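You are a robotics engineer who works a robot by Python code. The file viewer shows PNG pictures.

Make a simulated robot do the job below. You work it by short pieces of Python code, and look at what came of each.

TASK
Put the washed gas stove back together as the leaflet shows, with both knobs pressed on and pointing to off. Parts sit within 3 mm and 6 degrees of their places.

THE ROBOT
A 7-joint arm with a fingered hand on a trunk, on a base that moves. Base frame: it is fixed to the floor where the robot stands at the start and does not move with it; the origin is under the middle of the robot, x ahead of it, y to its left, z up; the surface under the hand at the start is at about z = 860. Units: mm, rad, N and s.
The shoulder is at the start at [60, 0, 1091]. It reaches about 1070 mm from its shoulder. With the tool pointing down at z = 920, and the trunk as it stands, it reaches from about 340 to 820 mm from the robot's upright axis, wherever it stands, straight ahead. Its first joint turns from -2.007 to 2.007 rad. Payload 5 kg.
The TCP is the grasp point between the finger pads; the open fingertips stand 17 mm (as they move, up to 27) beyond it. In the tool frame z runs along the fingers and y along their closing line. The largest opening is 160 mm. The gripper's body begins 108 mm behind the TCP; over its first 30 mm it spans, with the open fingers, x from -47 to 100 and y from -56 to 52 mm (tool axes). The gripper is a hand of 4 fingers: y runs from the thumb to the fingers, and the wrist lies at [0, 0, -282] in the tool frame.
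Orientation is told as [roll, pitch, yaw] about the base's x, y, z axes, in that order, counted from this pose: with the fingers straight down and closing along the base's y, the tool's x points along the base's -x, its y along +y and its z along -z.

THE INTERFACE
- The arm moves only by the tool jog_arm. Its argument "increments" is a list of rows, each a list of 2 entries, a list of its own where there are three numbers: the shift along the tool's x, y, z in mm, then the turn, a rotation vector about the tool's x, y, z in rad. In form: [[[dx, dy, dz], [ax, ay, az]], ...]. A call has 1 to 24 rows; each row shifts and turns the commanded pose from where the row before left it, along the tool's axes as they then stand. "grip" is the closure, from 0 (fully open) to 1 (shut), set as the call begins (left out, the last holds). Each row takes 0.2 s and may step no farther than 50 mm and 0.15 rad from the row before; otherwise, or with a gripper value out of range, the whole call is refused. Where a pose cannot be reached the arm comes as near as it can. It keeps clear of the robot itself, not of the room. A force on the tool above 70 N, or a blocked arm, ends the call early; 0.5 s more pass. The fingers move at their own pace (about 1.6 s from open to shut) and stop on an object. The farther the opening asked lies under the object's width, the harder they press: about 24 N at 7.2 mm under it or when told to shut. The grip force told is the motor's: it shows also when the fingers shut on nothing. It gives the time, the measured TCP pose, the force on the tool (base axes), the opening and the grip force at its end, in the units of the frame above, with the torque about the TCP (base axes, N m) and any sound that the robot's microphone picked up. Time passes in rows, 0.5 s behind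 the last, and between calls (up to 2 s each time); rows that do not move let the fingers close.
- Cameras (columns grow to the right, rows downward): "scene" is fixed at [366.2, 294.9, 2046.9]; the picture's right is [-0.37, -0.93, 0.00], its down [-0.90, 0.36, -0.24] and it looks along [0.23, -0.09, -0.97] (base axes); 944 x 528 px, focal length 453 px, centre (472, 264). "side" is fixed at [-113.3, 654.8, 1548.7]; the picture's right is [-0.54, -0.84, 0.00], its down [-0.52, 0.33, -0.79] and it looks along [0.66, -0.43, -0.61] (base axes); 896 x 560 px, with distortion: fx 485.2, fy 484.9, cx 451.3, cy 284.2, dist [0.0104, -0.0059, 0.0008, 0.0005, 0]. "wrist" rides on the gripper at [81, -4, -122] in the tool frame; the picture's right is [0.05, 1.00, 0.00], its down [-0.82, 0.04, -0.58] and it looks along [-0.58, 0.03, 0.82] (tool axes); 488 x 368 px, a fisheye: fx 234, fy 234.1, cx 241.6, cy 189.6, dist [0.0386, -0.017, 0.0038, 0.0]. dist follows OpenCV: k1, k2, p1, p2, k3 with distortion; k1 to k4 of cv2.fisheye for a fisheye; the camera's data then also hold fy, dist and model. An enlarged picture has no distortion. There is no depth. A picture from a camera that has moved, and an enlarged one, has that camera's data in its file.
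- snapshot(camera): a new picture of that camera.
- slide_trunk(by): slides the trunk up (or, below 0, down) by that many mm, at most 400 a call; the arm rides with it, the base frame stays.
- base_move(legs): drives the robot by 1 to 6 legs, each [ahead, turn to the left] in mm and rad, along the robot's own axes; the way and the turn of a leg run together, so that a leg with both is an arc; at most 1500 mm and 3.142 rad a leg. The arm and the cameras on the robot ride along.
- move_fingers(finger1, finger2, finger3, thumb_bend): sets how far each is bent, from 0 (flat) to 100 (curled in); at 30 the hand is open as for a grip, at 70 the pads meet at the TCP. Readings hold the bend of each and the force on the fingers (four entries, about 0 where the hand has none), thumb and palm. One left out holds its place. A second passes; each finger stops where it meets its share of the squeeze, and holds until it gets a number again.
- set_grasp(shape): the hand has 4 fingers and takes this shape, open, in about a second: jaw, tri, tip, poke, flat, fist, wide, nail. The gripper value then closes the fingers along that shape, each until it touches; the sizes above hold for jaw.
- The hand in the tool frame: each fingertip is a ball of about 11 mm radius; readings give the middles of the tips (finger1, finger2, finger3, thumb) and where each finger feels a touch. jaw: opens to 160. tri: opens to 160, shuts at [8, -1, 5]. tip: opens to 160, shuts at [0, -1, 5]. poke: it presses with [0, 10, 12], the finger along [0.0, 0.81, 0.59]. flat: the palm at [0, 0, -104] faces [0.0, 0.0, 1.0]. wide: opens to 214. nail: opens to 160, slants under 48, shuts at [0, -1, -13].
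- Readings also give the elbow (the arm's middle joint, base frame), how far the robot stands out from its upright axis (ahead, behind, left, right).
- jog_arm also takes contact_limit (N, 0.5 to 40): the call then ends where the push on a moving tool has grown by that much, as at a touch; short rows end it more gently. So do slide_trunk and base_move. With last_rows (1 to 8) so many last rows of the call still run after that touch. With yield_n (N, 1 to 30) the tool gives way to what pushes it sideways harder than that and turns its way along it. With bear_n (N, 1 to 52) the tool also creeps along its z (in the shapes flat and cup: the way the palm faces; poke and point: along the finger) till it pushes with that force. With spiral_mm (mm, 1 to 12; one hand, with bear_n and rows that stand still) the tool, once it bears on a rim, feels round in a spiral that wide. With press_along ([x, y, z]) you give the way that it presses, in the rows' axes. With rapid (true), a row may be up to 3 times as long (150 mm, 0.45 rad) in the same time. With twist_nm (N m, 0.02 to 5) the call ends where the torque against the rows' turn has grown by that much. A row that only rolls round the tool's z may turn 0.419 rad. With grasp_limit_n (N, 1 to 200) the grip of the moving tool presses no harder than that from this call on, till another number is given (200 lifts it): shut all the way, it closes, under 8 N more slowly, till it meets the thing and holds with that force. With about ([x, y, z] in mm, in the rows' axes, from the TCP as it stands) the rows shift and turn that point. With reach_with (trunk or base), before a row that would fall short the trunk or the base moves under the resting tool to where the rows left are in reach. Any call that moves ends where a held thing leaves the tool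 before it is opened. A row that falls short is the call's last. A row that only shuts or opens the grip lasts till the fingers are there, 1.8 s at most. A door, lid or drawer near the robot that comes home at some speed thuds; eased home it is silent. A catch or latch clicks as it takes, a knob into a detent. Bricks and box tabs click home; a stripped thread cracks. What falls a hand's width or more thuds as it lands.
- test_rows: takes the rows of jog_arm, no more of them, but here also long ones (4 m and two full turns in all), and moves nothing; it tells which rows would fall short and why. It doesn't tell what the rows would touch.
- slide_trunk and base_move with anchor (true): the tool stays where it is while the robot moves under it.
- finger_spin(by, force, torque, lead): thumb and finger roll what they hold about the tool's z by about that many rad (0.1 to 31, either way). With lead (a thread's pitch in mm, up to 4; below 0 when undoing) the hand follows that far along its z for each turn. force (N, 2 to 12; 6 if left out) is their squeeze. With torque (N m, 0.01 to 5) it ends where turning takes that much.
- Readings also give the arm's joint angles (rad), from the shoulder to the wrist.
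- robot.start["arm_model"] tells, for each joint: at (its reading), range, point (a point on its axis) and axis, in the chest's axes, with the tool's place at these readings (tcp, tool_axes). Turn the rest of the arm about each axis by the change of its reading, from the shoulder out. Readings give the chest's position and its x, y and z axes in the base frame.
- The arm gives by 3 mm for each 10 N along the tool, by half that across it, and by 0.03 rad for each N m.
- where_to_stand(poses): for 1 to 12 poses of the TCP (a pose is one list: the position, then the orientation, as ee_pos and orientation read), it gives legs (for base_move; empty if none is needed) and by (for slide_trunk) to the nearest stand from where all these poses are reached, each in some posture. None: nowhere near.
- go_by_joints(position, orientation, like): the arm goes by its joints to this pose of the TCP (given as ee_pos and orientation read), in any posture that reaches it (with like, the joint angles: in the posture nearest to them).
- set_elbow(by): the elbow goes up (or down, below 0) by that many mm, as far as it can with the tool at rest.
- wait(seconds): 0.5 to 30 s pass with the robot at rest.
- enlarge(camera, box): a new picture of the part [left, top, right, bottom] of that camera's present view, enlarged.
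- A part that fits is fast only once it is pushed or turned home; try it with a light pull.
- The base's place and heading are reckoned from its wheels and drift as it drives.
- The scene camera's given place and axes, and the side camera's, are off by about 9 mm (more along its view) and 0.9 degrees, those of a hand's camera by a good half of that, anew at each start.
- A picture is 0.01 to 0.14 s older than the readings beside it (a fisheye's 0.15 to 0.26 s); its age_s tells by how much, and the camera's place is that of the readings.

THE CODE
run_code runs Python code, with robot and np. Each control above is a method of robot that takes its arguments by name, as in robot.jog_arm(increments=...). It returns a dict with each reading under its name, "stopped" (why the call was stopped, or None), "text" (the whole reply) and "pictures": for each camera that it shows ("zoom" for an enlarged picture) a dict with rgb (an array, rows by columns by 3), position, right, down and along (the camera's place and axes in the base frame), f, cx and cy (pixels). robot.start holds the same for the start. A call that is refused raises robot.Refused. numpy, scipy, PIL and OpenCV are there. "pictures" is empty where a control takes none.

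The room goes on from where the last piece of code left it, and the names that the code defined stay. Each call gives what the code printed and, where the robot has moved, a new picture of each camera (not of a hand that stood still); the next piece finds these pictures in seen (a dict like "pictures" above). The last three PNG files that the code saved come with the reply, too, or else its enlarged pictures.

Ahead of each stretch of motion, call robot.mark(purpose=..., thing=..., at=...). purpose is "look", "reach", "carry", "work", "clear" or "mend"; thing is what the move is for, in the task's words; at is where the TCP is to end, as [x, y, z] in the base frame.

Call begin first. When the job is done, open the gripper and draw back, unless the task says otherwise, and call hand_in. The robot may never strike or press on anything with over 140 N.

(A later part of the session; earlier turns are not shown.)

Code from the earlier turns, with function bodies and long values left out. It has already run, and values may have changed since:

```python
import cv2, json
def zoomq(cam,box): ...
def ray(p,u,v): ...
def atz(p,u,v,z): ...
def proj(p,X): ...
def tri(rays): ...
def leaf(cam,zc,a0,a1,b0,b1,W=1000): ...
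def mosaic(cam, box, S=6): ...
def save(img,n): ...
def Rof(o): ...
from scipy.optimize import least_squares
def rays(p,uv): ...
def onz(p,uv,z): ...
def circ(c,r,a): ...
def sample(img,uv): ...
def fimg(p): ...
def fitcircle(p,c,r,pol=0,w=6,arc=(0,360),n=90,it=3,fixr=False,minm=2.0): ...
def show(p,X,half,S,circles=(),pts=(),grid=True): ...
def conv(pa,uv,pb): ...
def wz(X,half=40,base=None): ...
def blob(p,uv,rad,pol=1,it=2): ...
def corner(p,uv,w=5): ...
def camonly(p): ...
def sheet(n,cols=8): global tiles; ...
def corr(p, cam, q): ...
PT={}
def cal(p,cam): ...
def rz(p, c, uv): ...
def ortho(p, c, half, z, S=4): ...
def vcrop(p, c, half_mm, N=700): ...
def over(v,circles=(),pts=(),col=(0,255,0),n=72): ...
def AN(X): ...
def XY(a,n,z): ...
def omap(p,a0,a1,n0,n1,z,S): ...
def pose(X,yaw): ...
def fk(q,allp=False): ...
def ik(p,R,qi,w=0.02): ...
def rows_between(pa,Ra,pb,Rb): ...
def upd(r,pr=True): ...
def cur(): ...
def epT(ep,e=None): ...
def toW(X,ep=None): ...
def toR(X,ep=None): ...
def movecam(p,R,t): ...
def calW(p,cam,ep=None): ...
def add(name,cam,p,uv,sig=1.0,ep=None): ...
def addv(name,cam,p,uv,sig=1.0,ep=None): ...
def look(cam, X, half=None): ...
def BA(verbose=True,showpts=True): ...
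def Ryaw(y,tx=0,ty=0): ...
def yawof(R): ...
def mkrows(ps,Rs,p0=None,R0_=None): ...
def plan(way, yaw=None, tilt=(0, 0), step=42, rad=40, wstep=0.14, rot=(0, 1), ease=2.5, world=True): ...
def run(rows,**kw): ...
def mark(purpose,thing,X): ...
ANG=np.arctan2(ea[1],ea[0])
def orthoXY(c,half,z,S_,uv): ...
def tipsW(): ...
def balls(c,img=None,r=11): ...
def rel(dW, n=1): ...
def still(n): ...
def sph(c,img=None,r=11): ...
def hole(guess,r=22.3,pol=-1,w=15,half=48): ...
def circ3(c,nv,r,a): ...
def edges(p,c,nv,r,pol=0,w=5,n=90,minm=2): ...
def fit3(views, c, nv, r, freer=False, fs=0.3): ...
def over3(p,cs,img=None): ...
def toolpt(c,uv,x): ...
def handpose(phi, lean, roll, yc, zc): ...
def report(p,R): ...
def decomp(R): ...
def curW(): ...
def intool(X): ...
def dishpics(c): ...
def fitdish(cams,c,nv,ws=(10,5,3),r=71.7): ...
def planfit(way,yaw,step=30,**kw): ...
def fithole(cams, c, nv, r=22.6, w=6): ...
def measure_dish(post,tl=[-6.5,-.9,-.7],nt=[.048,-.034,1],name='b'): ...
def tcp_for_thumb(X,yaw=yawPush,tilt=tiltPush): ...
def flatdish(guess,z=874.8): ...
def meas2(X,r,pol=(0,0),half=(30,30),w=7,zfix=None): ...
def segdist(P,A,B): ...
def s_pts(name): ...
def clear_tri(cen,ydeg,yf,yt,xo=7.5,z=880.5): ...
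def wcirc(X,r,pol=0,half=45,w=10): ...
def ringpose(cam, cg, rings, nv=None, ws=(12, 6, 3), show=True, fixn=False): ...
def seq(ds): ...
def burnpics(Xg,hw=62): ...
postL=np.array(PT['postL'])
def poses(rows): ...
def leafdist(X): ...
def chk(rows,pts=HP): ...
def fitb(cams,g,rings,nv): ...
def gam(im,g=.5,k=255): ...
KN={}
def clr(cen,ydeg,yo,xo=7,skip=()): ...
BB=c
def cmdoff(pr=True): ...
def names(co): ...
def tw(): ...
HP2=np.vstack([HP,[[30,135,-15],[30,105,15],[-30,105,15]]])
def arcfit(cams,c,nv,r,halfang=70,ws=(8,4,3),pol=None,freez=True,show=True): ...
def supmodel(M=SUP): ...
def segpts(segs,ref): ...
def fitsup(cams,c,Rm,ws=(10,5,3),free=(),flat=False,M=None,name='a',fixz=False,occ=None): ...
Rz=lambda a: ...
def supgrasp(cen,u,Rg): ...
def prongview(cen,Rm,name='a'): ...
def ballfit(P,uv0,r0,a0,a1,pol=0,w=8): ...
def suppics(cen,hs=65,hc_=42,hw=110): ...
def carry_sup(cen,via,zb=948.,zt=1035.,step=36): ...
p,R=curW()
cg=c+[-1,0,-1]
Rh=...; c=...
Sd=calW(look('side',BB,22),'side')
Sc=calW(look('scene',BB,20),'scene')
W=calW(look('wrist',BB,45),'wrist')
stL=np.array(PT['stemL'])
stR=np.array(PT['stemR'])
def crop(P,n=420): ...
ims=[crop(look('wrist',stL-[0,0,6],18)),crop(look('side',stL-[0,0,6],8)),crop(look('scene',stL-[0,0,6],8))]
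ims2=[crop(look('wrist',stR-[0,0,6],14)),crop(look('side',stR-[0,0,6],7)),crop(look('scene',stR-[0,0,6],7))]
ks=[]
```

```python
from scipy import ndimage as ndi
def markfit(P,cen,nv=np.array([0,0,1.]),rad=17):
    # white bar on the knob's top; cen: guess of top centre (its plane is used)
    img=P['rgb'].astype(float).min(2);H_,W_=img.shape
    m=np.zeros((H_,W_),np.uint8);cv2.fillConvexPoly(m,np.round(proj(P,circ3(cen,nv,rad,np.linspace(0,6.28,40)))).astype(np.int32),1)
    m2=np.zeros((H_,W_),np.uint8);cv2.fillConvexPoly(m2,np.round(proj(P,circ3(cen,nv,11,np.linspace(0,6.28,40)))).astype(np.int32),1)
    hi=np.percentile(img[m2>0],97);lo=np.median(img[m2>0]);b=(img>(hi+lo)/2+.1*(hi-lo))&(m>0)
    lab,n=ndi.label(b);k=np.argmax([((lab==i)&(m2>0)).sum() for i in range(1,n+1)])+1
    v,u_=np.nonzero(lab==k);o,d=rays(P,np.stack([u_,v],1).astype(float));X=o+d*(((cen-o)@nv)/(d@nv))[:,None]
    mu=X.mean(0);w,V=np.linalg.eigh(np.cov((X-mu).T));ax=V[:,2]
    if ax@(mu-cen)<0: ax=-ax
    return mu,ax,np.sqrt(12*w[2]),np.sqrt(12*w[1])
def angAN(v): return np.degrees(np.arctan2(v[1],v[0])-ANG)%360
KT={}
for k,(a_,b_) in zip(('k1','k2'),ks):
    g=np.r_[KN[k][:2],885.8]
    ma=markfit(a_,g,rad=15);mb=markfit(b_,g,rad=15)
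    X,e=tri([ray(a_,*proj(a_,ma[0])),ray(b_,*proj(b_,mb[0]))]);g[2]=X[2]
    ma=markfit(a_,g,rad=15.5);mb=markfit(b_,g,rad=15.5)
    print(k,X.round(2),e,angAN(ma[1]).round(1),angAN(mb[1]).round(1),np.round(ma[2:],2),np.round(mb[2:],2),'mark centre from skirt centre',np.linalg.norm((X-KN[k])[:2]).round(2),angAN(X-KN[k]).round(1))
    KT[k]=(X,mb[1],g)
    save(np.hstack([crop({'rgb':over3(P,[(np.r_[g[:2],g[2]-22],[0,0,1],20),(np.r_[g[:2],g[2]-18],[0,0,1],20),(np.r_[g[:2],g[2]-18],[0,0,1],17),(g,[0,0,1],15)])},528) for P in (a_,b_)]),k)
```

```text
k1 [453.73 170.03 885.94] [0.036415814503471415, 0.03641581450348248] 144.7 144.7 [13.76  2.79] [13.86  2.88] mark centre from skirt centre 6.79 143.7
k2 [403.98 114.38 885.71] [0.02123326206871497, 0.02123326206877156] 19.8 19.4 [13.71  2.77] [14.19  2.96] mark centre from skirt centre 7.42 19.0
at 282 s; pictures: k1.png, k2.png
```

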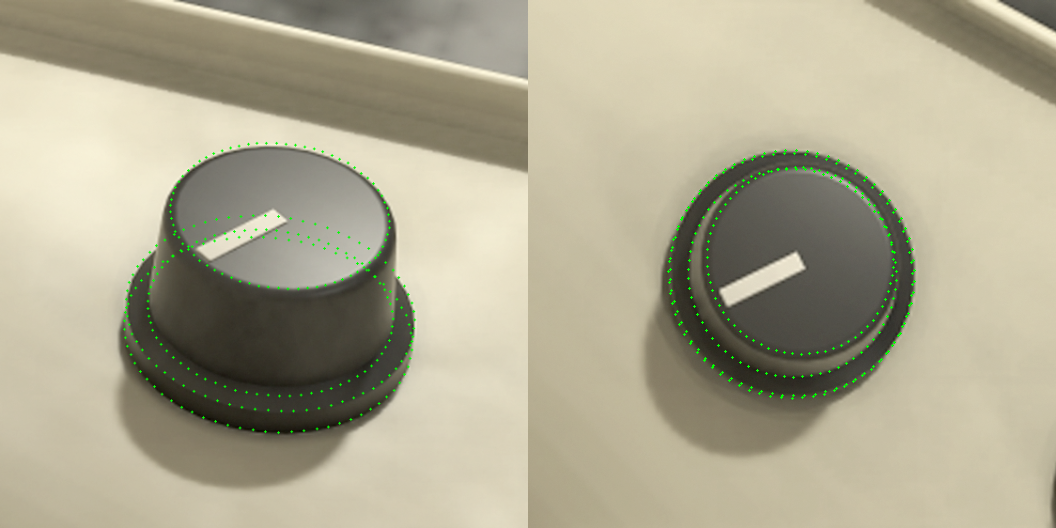

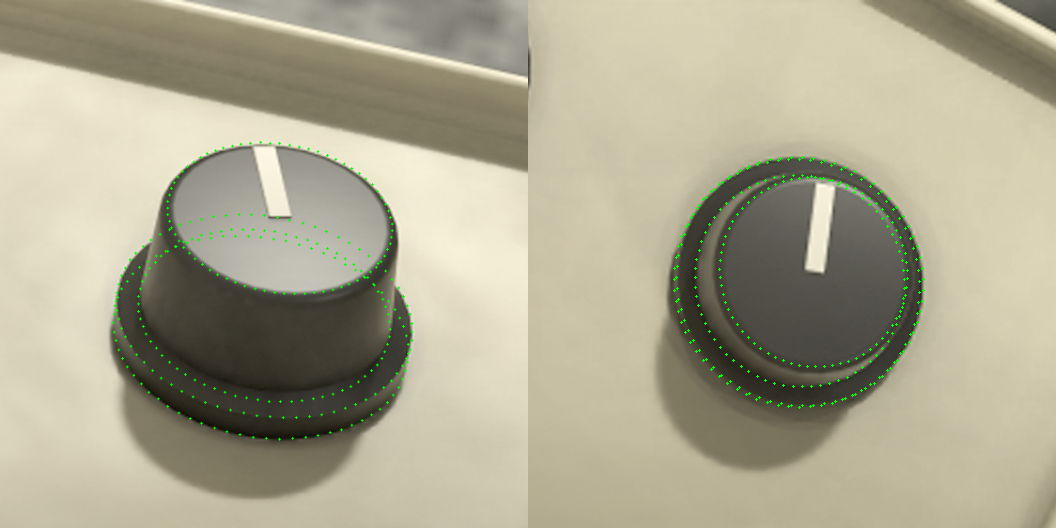

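```python
OFFA=(angAN(np.array(PT['dotL'])-stL)+angAN(np.array(PT['dotR'])-stR))/2;print(OFFA, np.degrees(-0.8976-ANG)+90)
OFFA=89.85
KC={k:KT[k][0]-7.1*KT[k][1] for k in KT};print(KC,KN)
ph=-15+144.7-OFFA
yw=np.radians(ph)+ANG-np.pi/2;TL=(-0.015,0);Rg=Ryaw(yw,*TL)
gK=KC['k1']-Rg@[0,-1,-1.2];hov=gK+[0,0,26]
mark('reach','knob',gK)
rows=planfit([XY(400,630,1010),np.r_[hov[:2],975],hov],yw,tilt=TL,step=34,rad=70,rot=(.05,.85),ease=2.5);chk(rows,HP2)
print([(AN(q[0]).round().astype(int).tolist(),round(q[0][2])) for q in poses(rows)])
r=run(rows,grip=0.68);tw()
def knobwrist(cg,half=40,name='a'):
    p,R=curW();W=calW(look('wrist',cg-[0,0,5],half),'wrist');nv=np.array([0,0,1.])
    m=markfit(W,cg,nv,rad=16.5);cen=m[0]-7.1*m[1]
    print('wrist: top centre',cen.round(1),'tool',intool(cen).round(1),'mark',angAN(m[1]).round(1),np.round(m[2:],1))
    save(over3({**W,'rgb':gam(W['rgb'],.6)},[(cen,nv,15),(cen-22*nv,nv,20)]),name);return cen,m[1],W
cen,ax,W=knobwrist(KC['k1']);print(intool(KC['k1']))
Sd=calW(look('side',BB,22),'side');Sc=calW(look('scene',BB,20),'scene')
for i,cam in enumerate((Sd,Sc)): save(over3({**cam,'rgb':gam(cam['rgb'],.6)},[(np.r_[postL[:2],951.5],[0,0,1],28.7),(np.r_[postL[:2],950.5],[0,0,1],38)]),'b%d'%i)
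```

```text
90.07331943152795 89.67574888648272
{'k1': array([454.17155465, 162.94141369, 885.93843056]), 'k2': array([397.93754617, 118.11300871, 885.70619073])} {'k1': array([454.03727728, 163.24479791, 867.5       ]), 'k2': array([397.69551798, 118.32421833, 867.5       ])}
rows 17 step 34.0
leaflet 65.1 wall 101.9
[([497, 729], 1016), ([482, 713], 1015), ([459, 690], 1014), ([435, 666], 1012), ([411, 644], 1010), ([386, 623], 1007), ([361, 602], 1004), ([334, 583], 1000), ([308, 564], 997), ([281, 544], 993), ([255, 525], 989), ([228, 506], 985), ([202, 487], 980), ([177, 469], 969), ([161, 458], 944), ([159, 456], 922), ([159, 456], 911)]
stopped: None | pos [464.2, 174.5, 912.9] ori [0.007, -0.002, -1.783] F [-0.1, 0.5, 0.5] T [0.03, -0.01, -0.01] w 51.1 gf 0.1
  world [453.7 165.  912.9] aim err [-1.4  2.2  2.1] tips [[29.4, 124.0, -15.4], [0.4, 36.3, 6.2], [-30.1, 122.5, -12.8], [-0.5, -39.0, 3.6]] ff [0.0, 0.1, 0.1, 0.0, 0.1, 0.1]
   joints allow a turn about the tool's z of [3.142, -5.061]
touchW [] tipsW [[581.0, 169.1, 929.1], [489.4, 158.1, 907.0], [567.7, 111.1, 926.6], [415.4, 172.2, 909.0]]
wrist: top centre [452.3 162.1 885.9] tool [-3. -1. 27.] mark 144.9 [13.8  3. ]
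[-1.82406122  0.66461443 26.97058453]
at 286 s; pictures: scene, wrist, side, a.png, b0.png, b1.png
```

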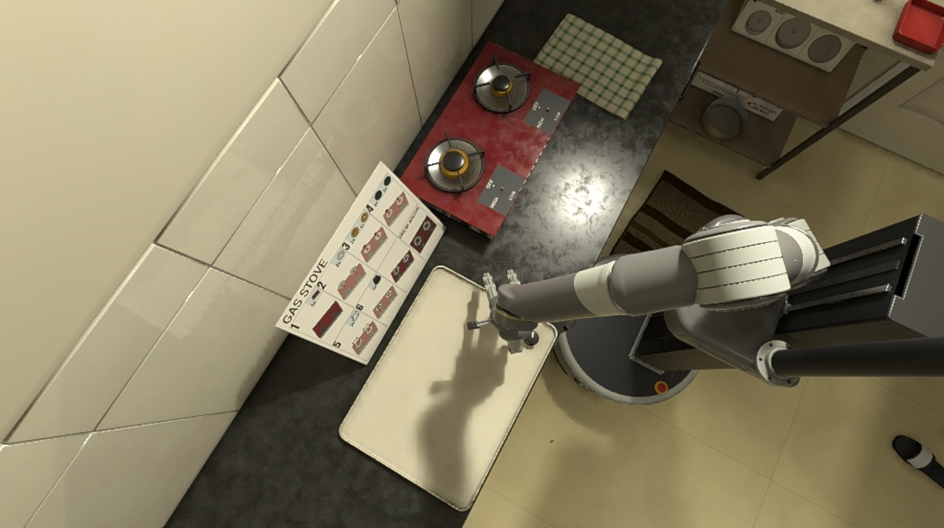

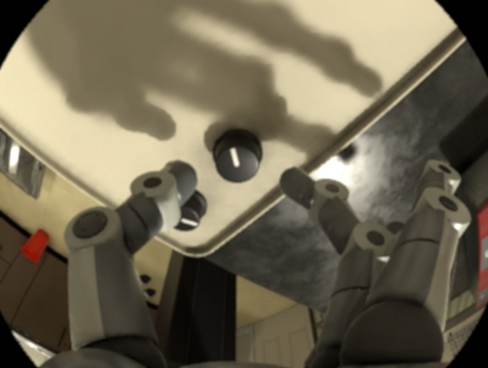

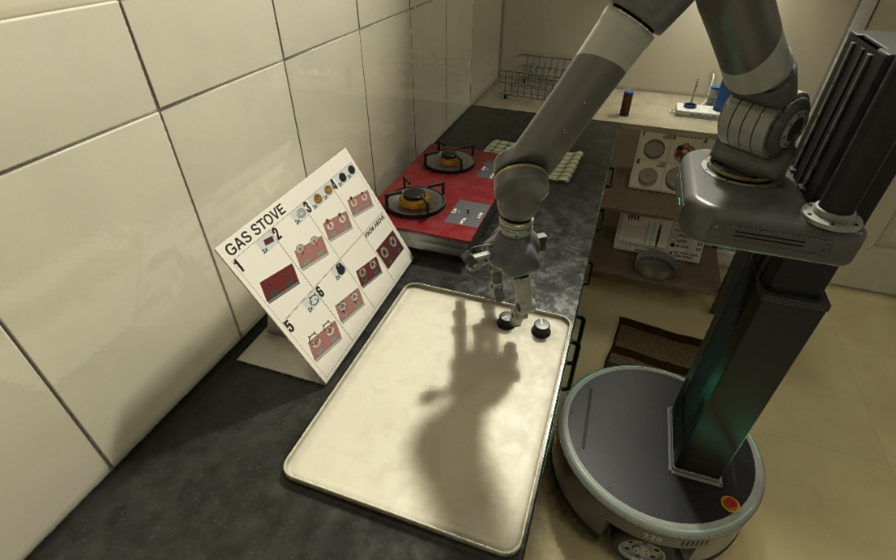

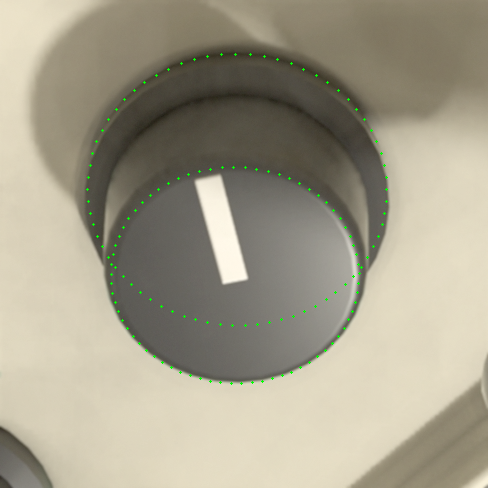

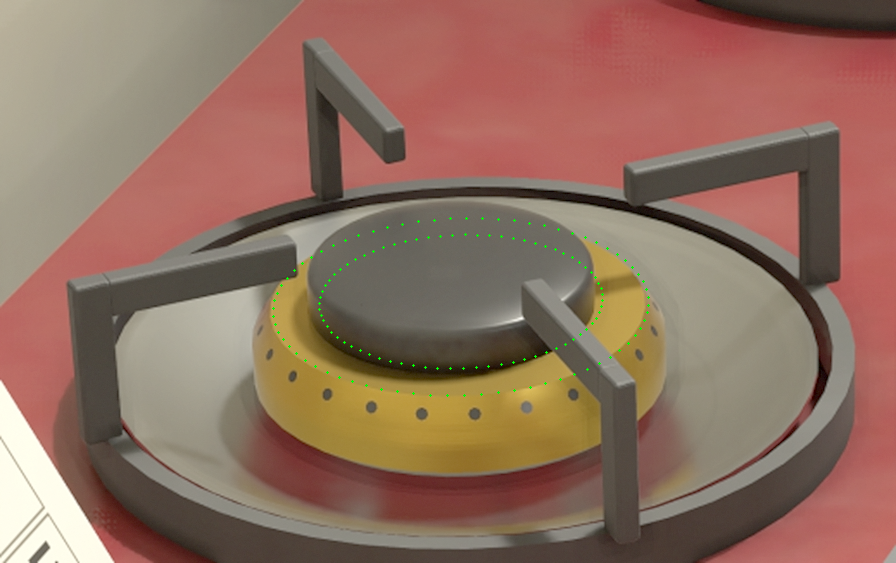

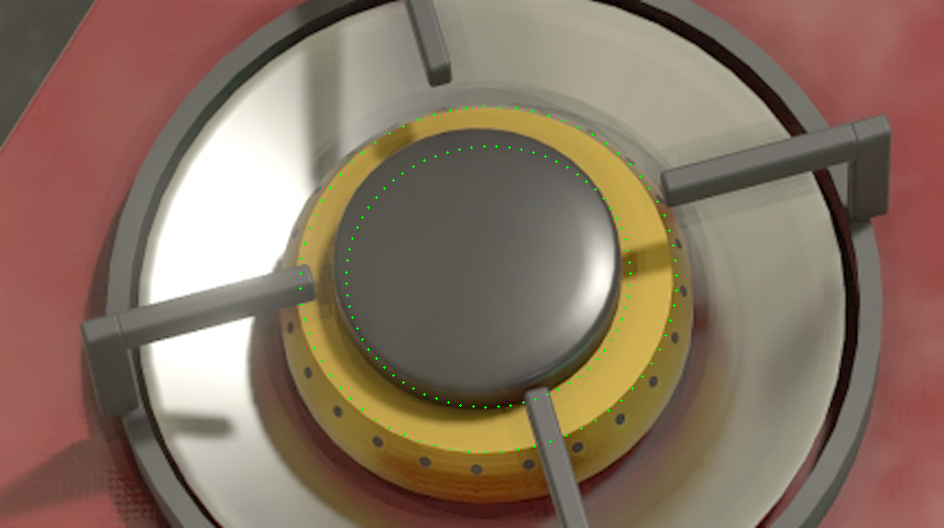

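```python
p,R=curW();d=R@[-1.4,0,0]+[0,0,-27.0]
r=run(seq([d*[.5,.5,.15],d*[.5,.5,.27],d*[0,0,.28],d*[0,0,.2],d*[0,0,.1]]),contact_limit=5);tw()
cen,ax,W=knobwrist(KC['k1']);print(intool(KC['k1']))
```

```text
stopped: None | pos [466.0, 173.0, 886.1] ori [0.007, -0.002, -1.781] F [0.2, -0.1, -0.9] T [0.01, -0.01, 0.04] w 51.1 gf 0.1
  world [455.5 163.5 886.1] aim err [ 2.1 -0.1  0.2] tips [[29.4, 124.0, -15.4], [0.4, 36.3, 6.2], [-30.1, 122.5, -12.8], [-0.5, -39.0, 3.6]] ff [0.0, 0.0, 0.0, 0.1, 0.1, 0.1]
   joints allow a turn about the tool's z of [2.793, -5.061]
touchW [] tipsW [[582.8, 167.9, 902.3], [491.2, 156.7, 880.2], [569.6, 109.8, 899.8], [417.2, 170.7, 882.2]]
wrist: top centre [453.7 157.5 885.9] tool [-6.2 -0.6  0.2] mark 147.3 [7.9 2.9]
[-0.7879701  -1.22484684  0.15457563]
at 287 s; pictures: scene, wrist, side, a.png
```

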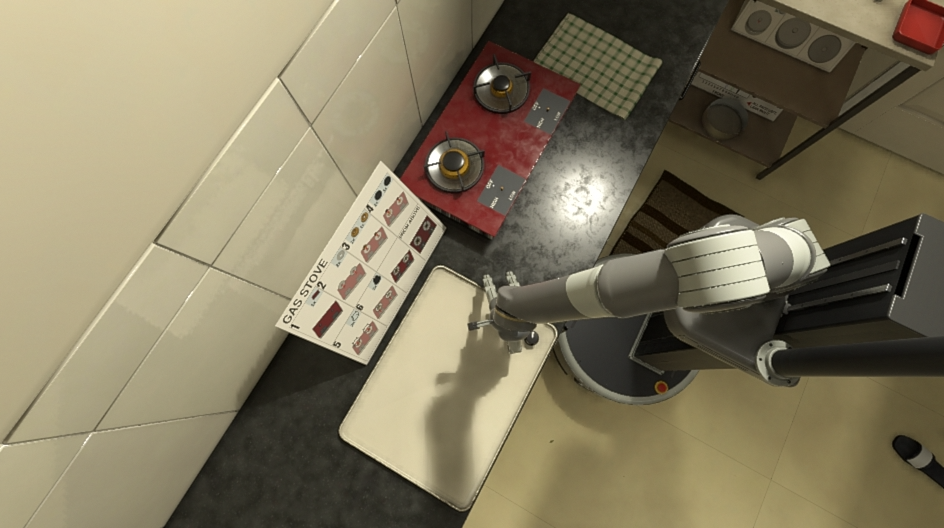

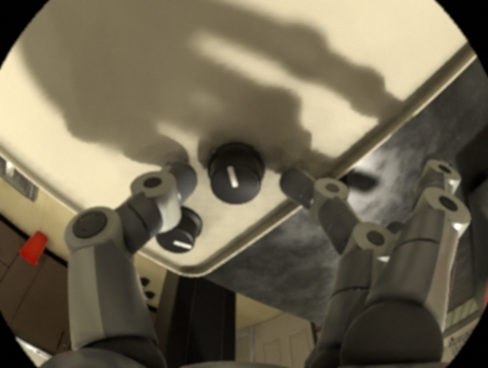

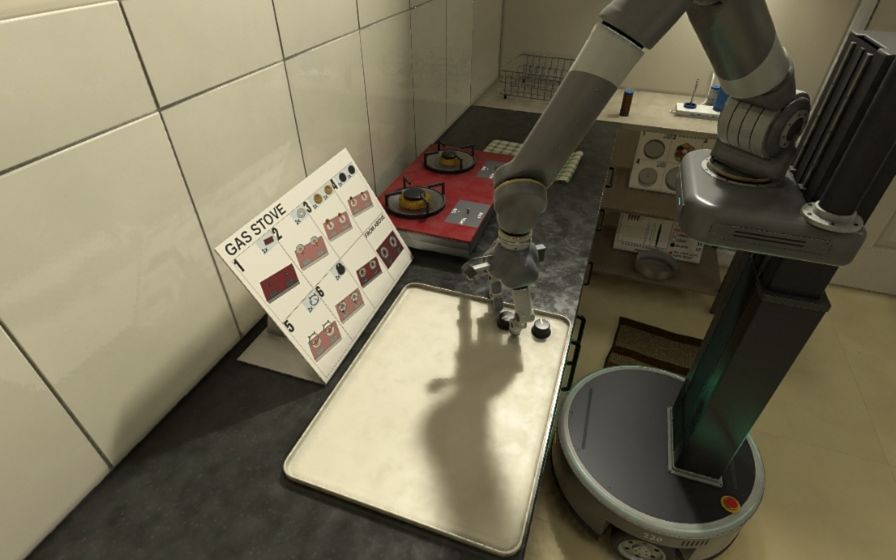

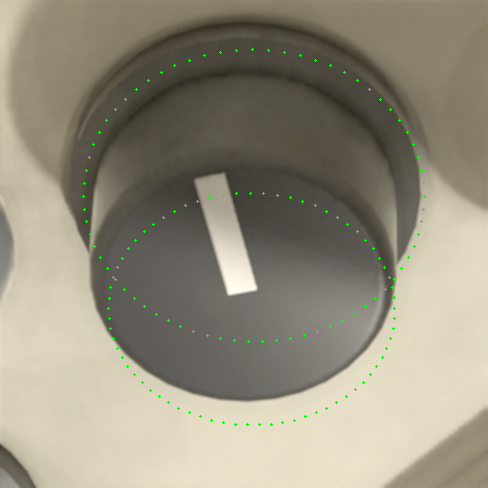

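```python
def markfit(P,cen,nv=np.array([0,0,1.]),rad=17):
    img=P['rgb'].astype(float).min(2);H_,W_=img.shape
    sc=P['f']/np.linalg.norm(cen-P['position'])
    bg=cv2.morphologyEx(cv2.GaussianBlur(img,(0,0),1),cv2.MORPH_OPEN,cv2.getStructuringElement(cv2.MORPH_ELLIPSE,(int(5*sc)|1,)*2))
    th=np.log((img+8)/(bg+8))
    def disc(r_):
        m=np.zeros((H_,W_),np.uint8);cv2.fillConvexPoly(m,np.round(proj(P,circ3(cen,nv,r_,np.linspace(0,6.28,40)))).astype(np.int32),1);return m>0
    m,m2=disc(rad),disc(11)
    hi=np.percentile(th[m2],97);b=(th>.55*hi)&m
    lab,n=ndi.label(b);k=np.argmax([((lab==i)&m2).sum() for i in range(1,n+1)])+1
    v,u_=np.nonzero(lab==k);o,d=rays(P,np.stack([u_,v],1).astype(float));X=o+d*(((cen-o)@nv)/(d@nv))[:,None]
    mu=X.mean(0);w,V=np.linalg.eigh(np.cov((X-mu).T));ax=V[:,2]
    if ax@(mu-cen)<0: ax=-ax
    return mu,ax,np.sqrt(12*w[2]),np.sqrt(12*w[1])
cen,ax,W=knobwrist(KC['k1'],name='c')
p,R=curW()
def tipsover(P,im=None):
    im=gam(P['rgb'],.6) if im is None else im
    for X,r_ in zip(tipsW()[[1,3]],(10.5,12)):
        q=proj(P,X);cv2.circle(im,(int(q[0]),int(q[1])),int(r_*P['f']/np.linalg.norm(X-P['position'])),(255,0,255),1)
    return im
W=calW(look('wrist',p+R@[0,0,5],90),'wrist');im=tipsover(W,over3({**W,'rgb':gam(W['rgb'],.6)},[(KC['k1'],[0,0,1],15),(KC['k1']-[0,0,22],[0,0,1],20)]));save(cv2.resize(im,None,fx=2,fy=2)[250:750],'a')
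Sd=calW(look('side',p,24),'side');save(tipsover(Sd,over3({**Sd,'rgb':gam(Sd['rgb'],.6)},[(KC['k1'],[0,0,1],15),(KC['k1']-[0,0,22],[0,0,1],20)])),'b')
```

```text
wrist: top centre [453.2 160.9 885.9] tool [-3.  -1.8  0.2] mark 144.7 [14.4  3.1]
at 287 s; pictures: c.png, a.png, b.png
```

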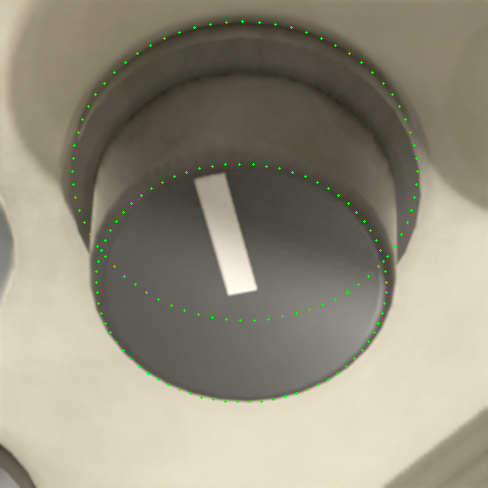

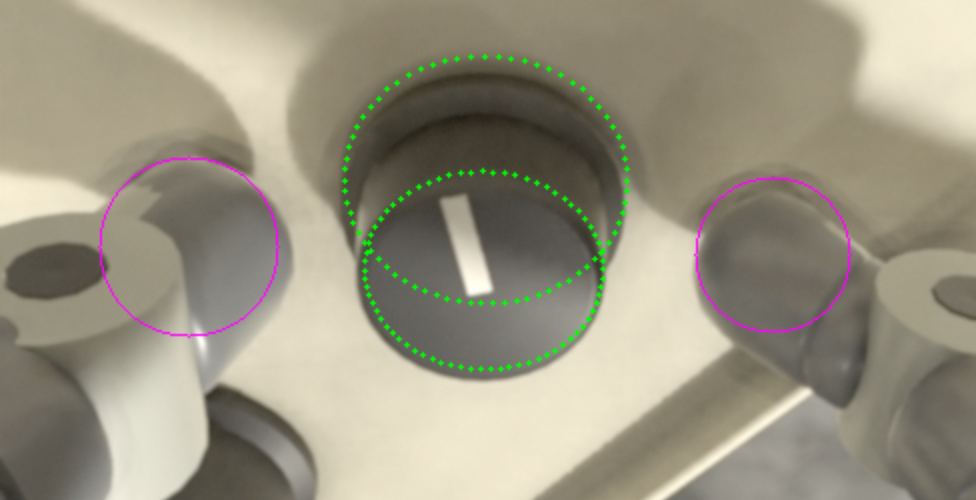

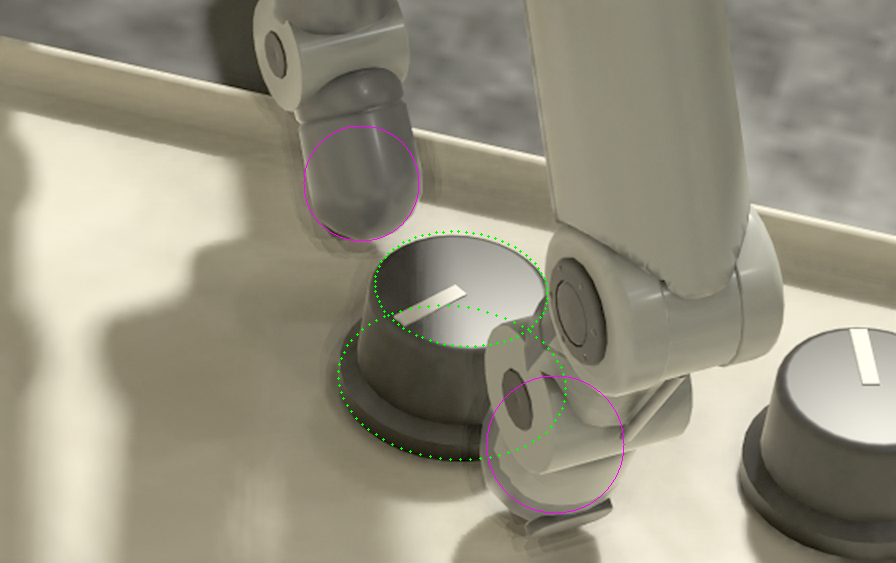

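```python
r=run(seq([R@[-0.9,0,0]+[0,0,-1.4]]));print(intool(KC['k1']))
r=run(still(6),grip=0.95,grasp_limit_n=20);tw()
ff=r['finger forces'];p,R=curW()
cen,ax,W=knobwrist(KC['k1'],name='a');tK=intool(KC['k1']);tKw=intool(cen)
if ff[1]>12 and ff[4]>12:
    mark('carry','knob',stR+[0,0,8])
    r=run(seq([[0,0,2],[0,0,5],[0,0,7],[0,0,4]]));tw()
    p,R=curW();cen,ax,W=knobwrist(p+R@tK,name='b');print(tK,tKw)
    Sd=calW(look('side',p,24),'side');save(tipsover(Sd,over3({**Sd,'rgb':gam(Sd['rgb'],.6)},[(p+R@tK,[0,0,1],15),(p+R@tK-[0,0,22],[0,0,1],20)])),'c')
```

```text
stopped: None | pos [465.2, 171.8, 884.1] ori [0.007, -0.002, -1.781] F [0.8, -0.5, 0.1] T [0.01, 0.04, -0.02] w 51.1 gf 0.1
  world [454.7 162.3 884.1] aim err [-0.6 -0.3 -0.6] tips [[29.4, 124.0, -15.4], [0.4, 36.3, 6.2], [-30.1, 122.5, -12.8], [-0.5, -39.0, 3.6]] ff [0.0, 0.0, 0.0, 0.0, 0.0, 0.0]
   joints allow a turn about the tool's z of [2.793, -5.061]
[ 0.54854062 -0.67884141 -1.84432836]
stopped: None | pos [466.2, 171.2, 884.7] ori [0.011, 0.001, -1.783] F [2.3, -1.6, 2.4] T [-0.01, -0.15, -0.06] w 26.8 gf 20.2
  world [455.7 161.7 884.7] aim err [ 1.  -0.6  0.6] tips [[30.1, 98.4, 1.6], [0.0, 23.0, 6.7], [-30.4, 107.6, -1.1], [-0.5, -24.9, 4.3]] ff [1.7, 19.4, 0.1, 0.0, 19.1, 0.0]
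   mean force [0.28, -0.18, 0.59]
   touch [[32.6, 95.9, 10.9], [0.3, 15.8, 6.6], None, [0.1, -16.4, 5.8]]
   joints allow a turn about the tool's z of [2.793, -5.061]
touchW [[556.3, 174.5, 874.9], [471.4, 158.8, 878.3], None, [439.8, 165.0, 878.7]] tipsW [[558.2, 171.6, 884.2], [478.4, 157.1, 878.3], [555.1, 110.4, 887.0], [431.3, 166.1, 880.1]]
wrist: top centre [454.8 161.6 885.9] tool [-0.3 -0.9 -1.2] mark 145.4 [14.3  3.1]
stopped: None | pos [463.8, 172.1, 902.4] ori [0.008, 0.0, -1.781] F [0.2, 0.4, -0.3] T [0.01, 0.0, -0.02] w 26.8 gf 19.9
  world [453.3 162.5 902.4] aim err [-2.4  0.9 -0.3] tips [[29.5, 96.8, 2.7], [0.0, 23.0, 6.7], [-30.4, 107.6, -1.1], [-0.5, -24.9, 4.3]] ff [0.0, 19.2, 0.1, 0.1, 19.4, 0.0]
   touch [None, [0.8, 16.1, 7.1], None, [-0.2, -16.1, 4.9]]
   joints allow a turn about the tool's z of [2.967, -5.061]
touchW [None, [469.3, 160.1, 895.4], None, [437.6, 165.5, 897.4]] tipsW [[554.1, 172.4, 900.5], [475.9, 158.0, 895.9], [552.8, 111.5, 904.4], [428.9, 167.0, 897.9]]
wrist: top centre [453.6 163.1 903.6] tool [ 0.6  0.1 -1.2] mark 145.5 [14.2  3.1]
[ 0.92799882 -1.78305501 -1.25719245] [-0.30173564 -0.88408121 -1.24853315]
at 292 s; pictures: scene, wrist, side, a.png, b.png, c.png
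```

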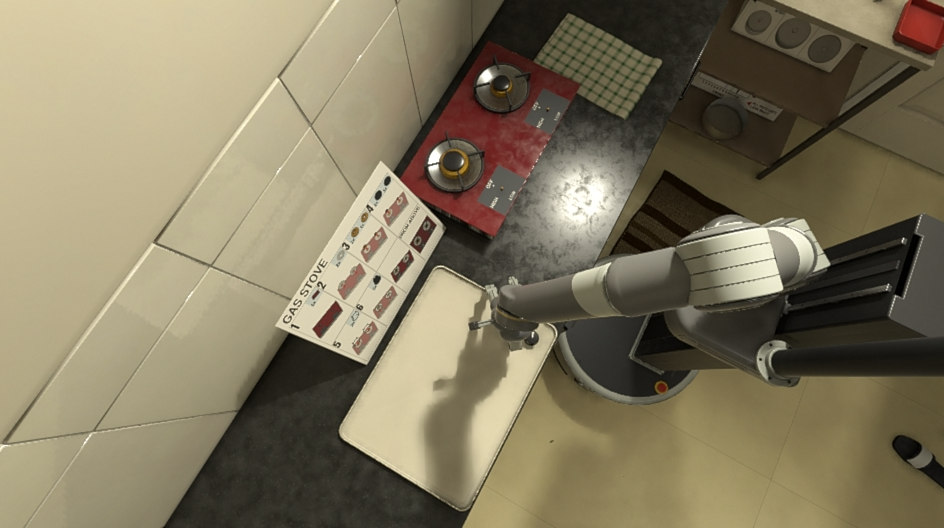

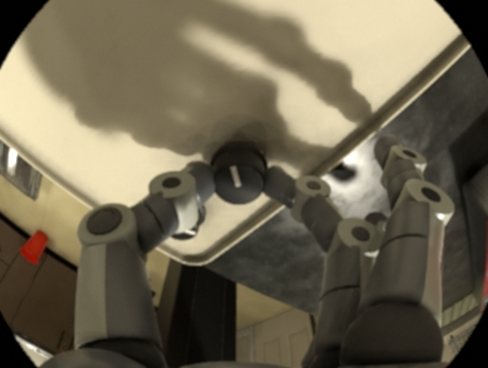

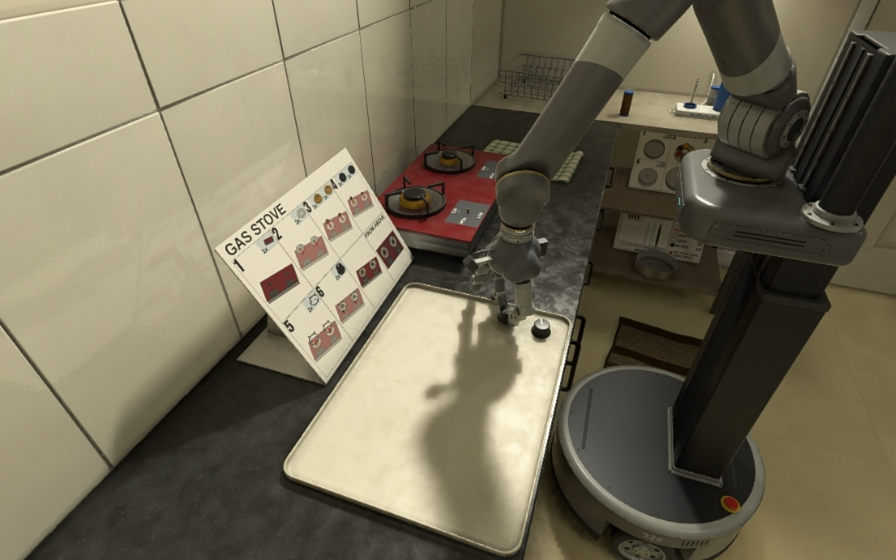

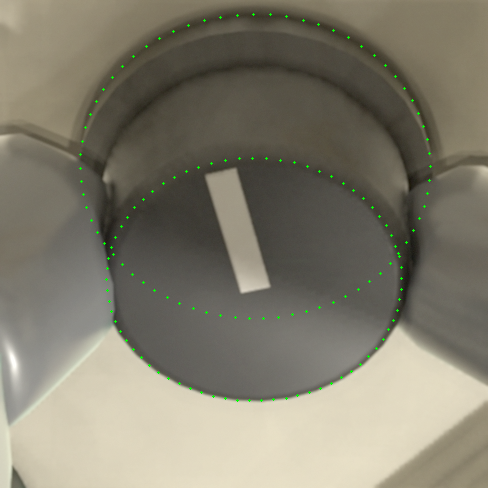

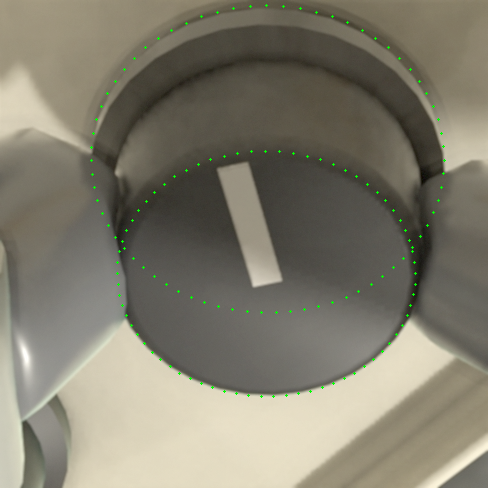

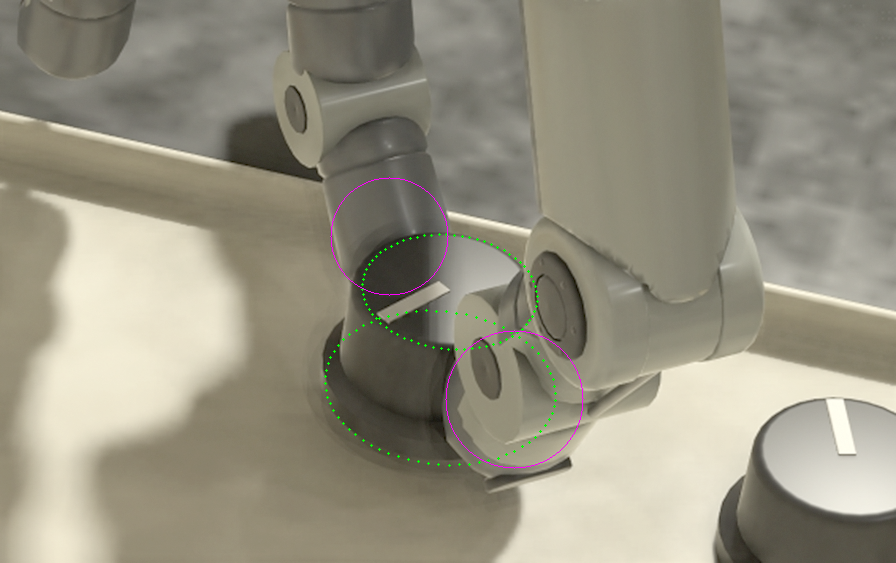

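```python
KM=dict(rs=20.,rt=15.3,zt=21.3,rb=17.,zb=6.,H=22.1)
def knobfit(cams,c,nv,ws=(14,8,4,3),KM=KM,name='a',fixn=False,usemark=None,zprior=None):
    # c: centre of the knob's bottom
    c=np.array(c,float);nv=np.array(nv,float);nv/=np.linalg.norm(nv)
    usemark=[True]*len(cams) if usemark is None else usemark
    for w_ in ws:
        V=[];Mk=[]
        for P,um in zip(cams,usemark):
            sc=P['f']/np.linalg.norm(c-P['position']);ww=max(2.5,w_*min(1,sc/9))
            for r_,z_,side,ha in ((KM['rs'],0,1,62),(KM['rt'],KM['zt'],-1,55)):
                cc=c+nv*z_;e=edges(P,cc,nv,r_,0,w=ww,n=150,minm=1.2)
                if len(e)==0: continue
                o,d=rays(P,e);X=o+d*(((cc-o)@nv)/(d@nv))[:,None];u_=P['position']-cc;u_=u_-nv*(u_@nv);u_/=np.linalg.norm(u_)
                V.append((P,e[side*((X-cc)@u_)/r_>np.cos(np.radians(ha))],r_,z_))
            if um:
                m=markfit(P,c+nv*KM['H'],nv,rad=16.5)
                if abs(m[2]-14)<1.5 and abs(m[3]-3)<.7: Mk.append((P,proj(P,m[0]),proj(P,m[0]+m[1]*5),m[1]))
        def f(q):
            n=nv if fixn else np.array([q[3]/20,q[4]/20,1.]);n=n/np.linalg.norm(n);out=[]
            for P,e,r_,z_ in V:
                if len(e)==0: continue
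                cc=q[:3]+n*z_;o,d=rays(P,e);X=o+d*(((cc-o)@n)/(d@n))[:,None]
                rad=X-cc;L=np.linalg.norm(rad,axis=1);tg=np.cross(n,rad/L[:,None]);m=np.cross(tg,d);m/=np.linalg.norm(m,axis=1)[:,None]
                out.append((L-r_)*np.abs((m*rad/L[:,None]).sum(1)))
            for P,uv,uv2,ax in Mk:
                a_=ax-n*(ax@n);a_/=np.linalg.norm(a_)
                out.append(np.tile((proj(P,q[:3]+n*KM['H']+7.1*a_)-uv)*np.linalg.norm(c-P['position'])/P['f'],15))
            if zprior is not None: out.append(np.tile([(q[2]-zprior)*.3],4))
            out.append((q[3:]-nv[:2]/nv[2]*20)*.01)
            return np.concatenate(out)
        s=least_squares(f,np.r_[c,nv[:2]/nv[2]*20],loss='cauchy',f_scale=.12+.03*w_);c=s.x[:3]
        if not fixn: nv=np.array([s.x[3]/20,s.x[4]/20,1.]);nv/=np.linalg.norm(nv)
    p,R=curW()
    print('knob',c.round(1),'n',nv.round(3),'tool',intool(c).round(1),'n tool',(-R.T@nv).round(3),'e',np.median(np.abs(s.fun)).round(2),'marks',[angAN(m[3]).round(1) for m in Mk])
    if name:
        ims=[]
        for P in cams:
            im=over3({**P,'rgb':gam(P['rgb'],.6)},[(c,nv,20),(c+nv*KM['zt'],nv,KM['rt'])])
            for P2,e,_,_ in V:
                if P2 is P:
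                    for q in e: im[int(q[1]),int(q[0])]=(255,0,0)
            ims.append(im[im.shape[0]//2-244:im.shape[0]//2+244,max(0,im.shape[1]//2-244):im.shape[1]//2+244])
        save(np.hstack(ims),name)
    return c,nv,(Mk[0][3] if Mk else None)
# check the model on the untouched second knob
c2,n2,_=knobfit(ks[1],KC['k2']-[0,0,22.1],[0,0,1],name='b',ws=(5,3))
p,R=curW();W=calW(look('wrist',p+R@[0,0,8],42),'wrist')
ng=-R@np.array([-.07,0,1.])
c,nv,ax=knobfit((W,),p+R@[-1,0,20.8],ng,zprior=(p+R@[0,0,20.8])[2])
c,nv,ax=knobfit((W,Sd),c,nv,name='c',ws=(8,5,3))
```

```text
knob [397.8 117.8 863.6] n [-0.012  0.028  1.   ] tool [-54.8 -45.9  38.4] n tool [-0.025  0.009  1.   ] e 0.11 marks [np.float64(20.2), np.float64(19.5)]
knob [453.  158.9 877.7] n [0.008 0.067 0.998] tool [-3.6  0.2 24.7] n tool [-0.067 -0.003  0.998] e 0.11 marks [np.float64(146.2)]
knob [453.1 158.7 877.3] n [0.    0.068 0.998] tool [-3.8  0.3 25.1] n tool [-0.066  0.005  0.998] e 0.15 marks [np.float64(146.2), np.float64(143.6)]
at 292 s; pictures: b.png, a.png, c.png
```

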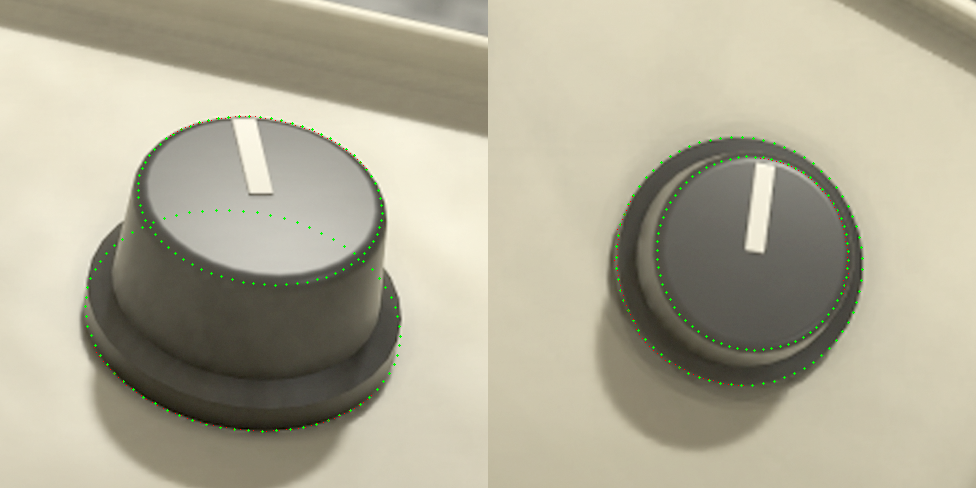

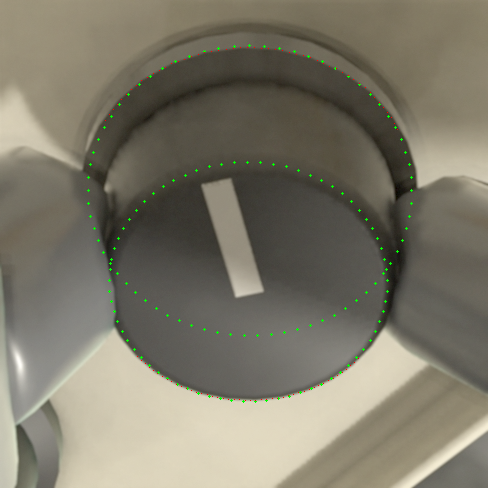

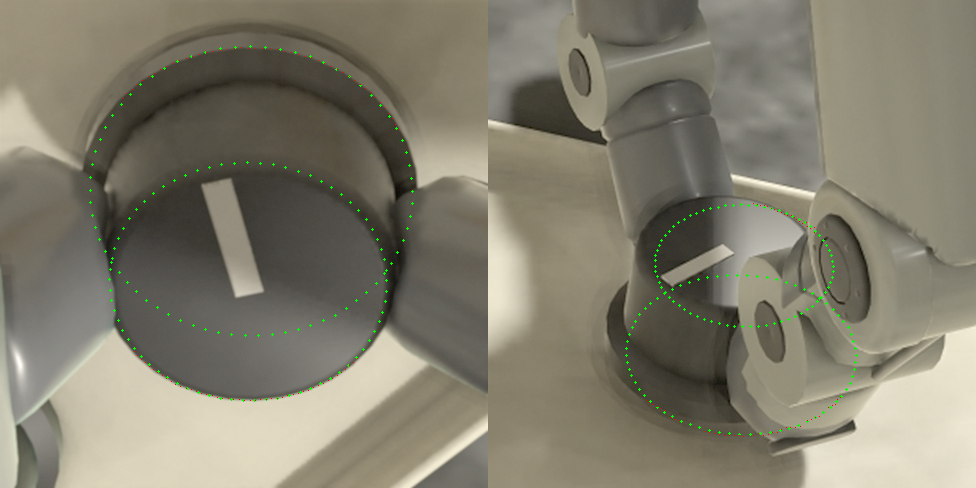

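```python
p,R=curW();y0,TL=decomp(R)
yw=y0+np.radians(OFFA-145.4);hK=np.array([1.0,0.0,20.9])
goal=stR+[0,0,5]-Ryaw(yw,*TL)@hK
rows=planfit([p+[0,0,70],XY(560,540,1003),np.r_[goal[:2],1003],goal],yw,tilt=TL,step=36,rad=70,rot=(.1,.85),ease=3);chk(rows,HP2)
print([(AN(q[0]).round().astype(int).tolist(),round(q[0][2])) for q in poses(rows)])
r=run(rows);tw()
def knobview(st,hK,hs=13,name='a'):
    p,R=curW();cb_=p+R@hK
    W=calW(look('wrist',cb_+[0,0,5],60),'wrist');Sd=calW(look('side',cb_+[0,0,3],hs),'side');Sc=calW(look('scene',cb_+[0,0,10],16),'scene')
    dot=np.array(PT['dotR' if st is stR else 'dotL'])
    for i,P in enumerate((W,Sd,Sc)):
        im=over3({**P,'rgb':gam(P['rgb'],.6)},[(cb_,[0,0,1],20),(cb_+[0,0,21.3],[0,0,1],15.3),(np.r_[st[:2],927.6],[0,0,1],3),(dot,[0,0,1],2.2)]);save(im,name+str(i))
    print('predicted bottom - stem top',(cb_-st).round(1));return W,Sd,Sc
W,Sd,Sc=knobview(stR,hK)
```

```text
rows 22 step 36.0
leaflet 173.9 wall 215.2
[([158, 455], 912), ([159, 455], 932), ([172, 458], 958), ([202, 464], 974), ([236, 471], 978), ([270, 479], 981), ([304, 486], 983), ([338, 493], 986), ([372, 500], 989), ([406, 507], 991), ([440, 515], 994), ([474, 522], 996), ([508, 529], 999), ([541, 539], 1001), ([574, 551], 1002), ([606, 565], 1003), ([636, 582], 1003), ([667, 598], 1003), ([698, 615], 1001), ([723, 629], 993), ([731, 633], 977), ([731, 633], 967)]
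stopped: None | pos [958.8, -167.0, 967.2] ori [0.011, -0.001, -2.746] F [-0.5, 0.4, 0.2] T [0.01, 0.03, 0.0] w 26.7 gf 19.5
  world [ 952.2 -170.8  967.2] aim err [0.2 0.6 0.4] tips [[29.5, 96.8, 2.7], [0.0, 23.0, 6.7], [-30.4, 107.6, -1.1], [-0.5, -24.9, 4.3]] ff [0.1, 19.2, 0.0, 0.1, 19.2, 0.1]
   touch [None, [-0.1, 16.9, 6.4], None, [0.0, -16.4, 4.9]]
   joints allow a turn about the tool's z of [3.316, -4.538]
touchW [None, [958.8, -186.4, 961.0], None, [945.7, -155.8, 962.1]] tipsW [[1017.6, -248.1, 965.5], [961.3, -192.0, 960.8], [966.9, -281.6, 969.5], [941.9, -148.2, 962.6]]
predicted bottom - stem top [0.1 0.5 5.4]
at 296 s; pictures: scene, wrist, side, a0.png, a1.png, a2.png
```

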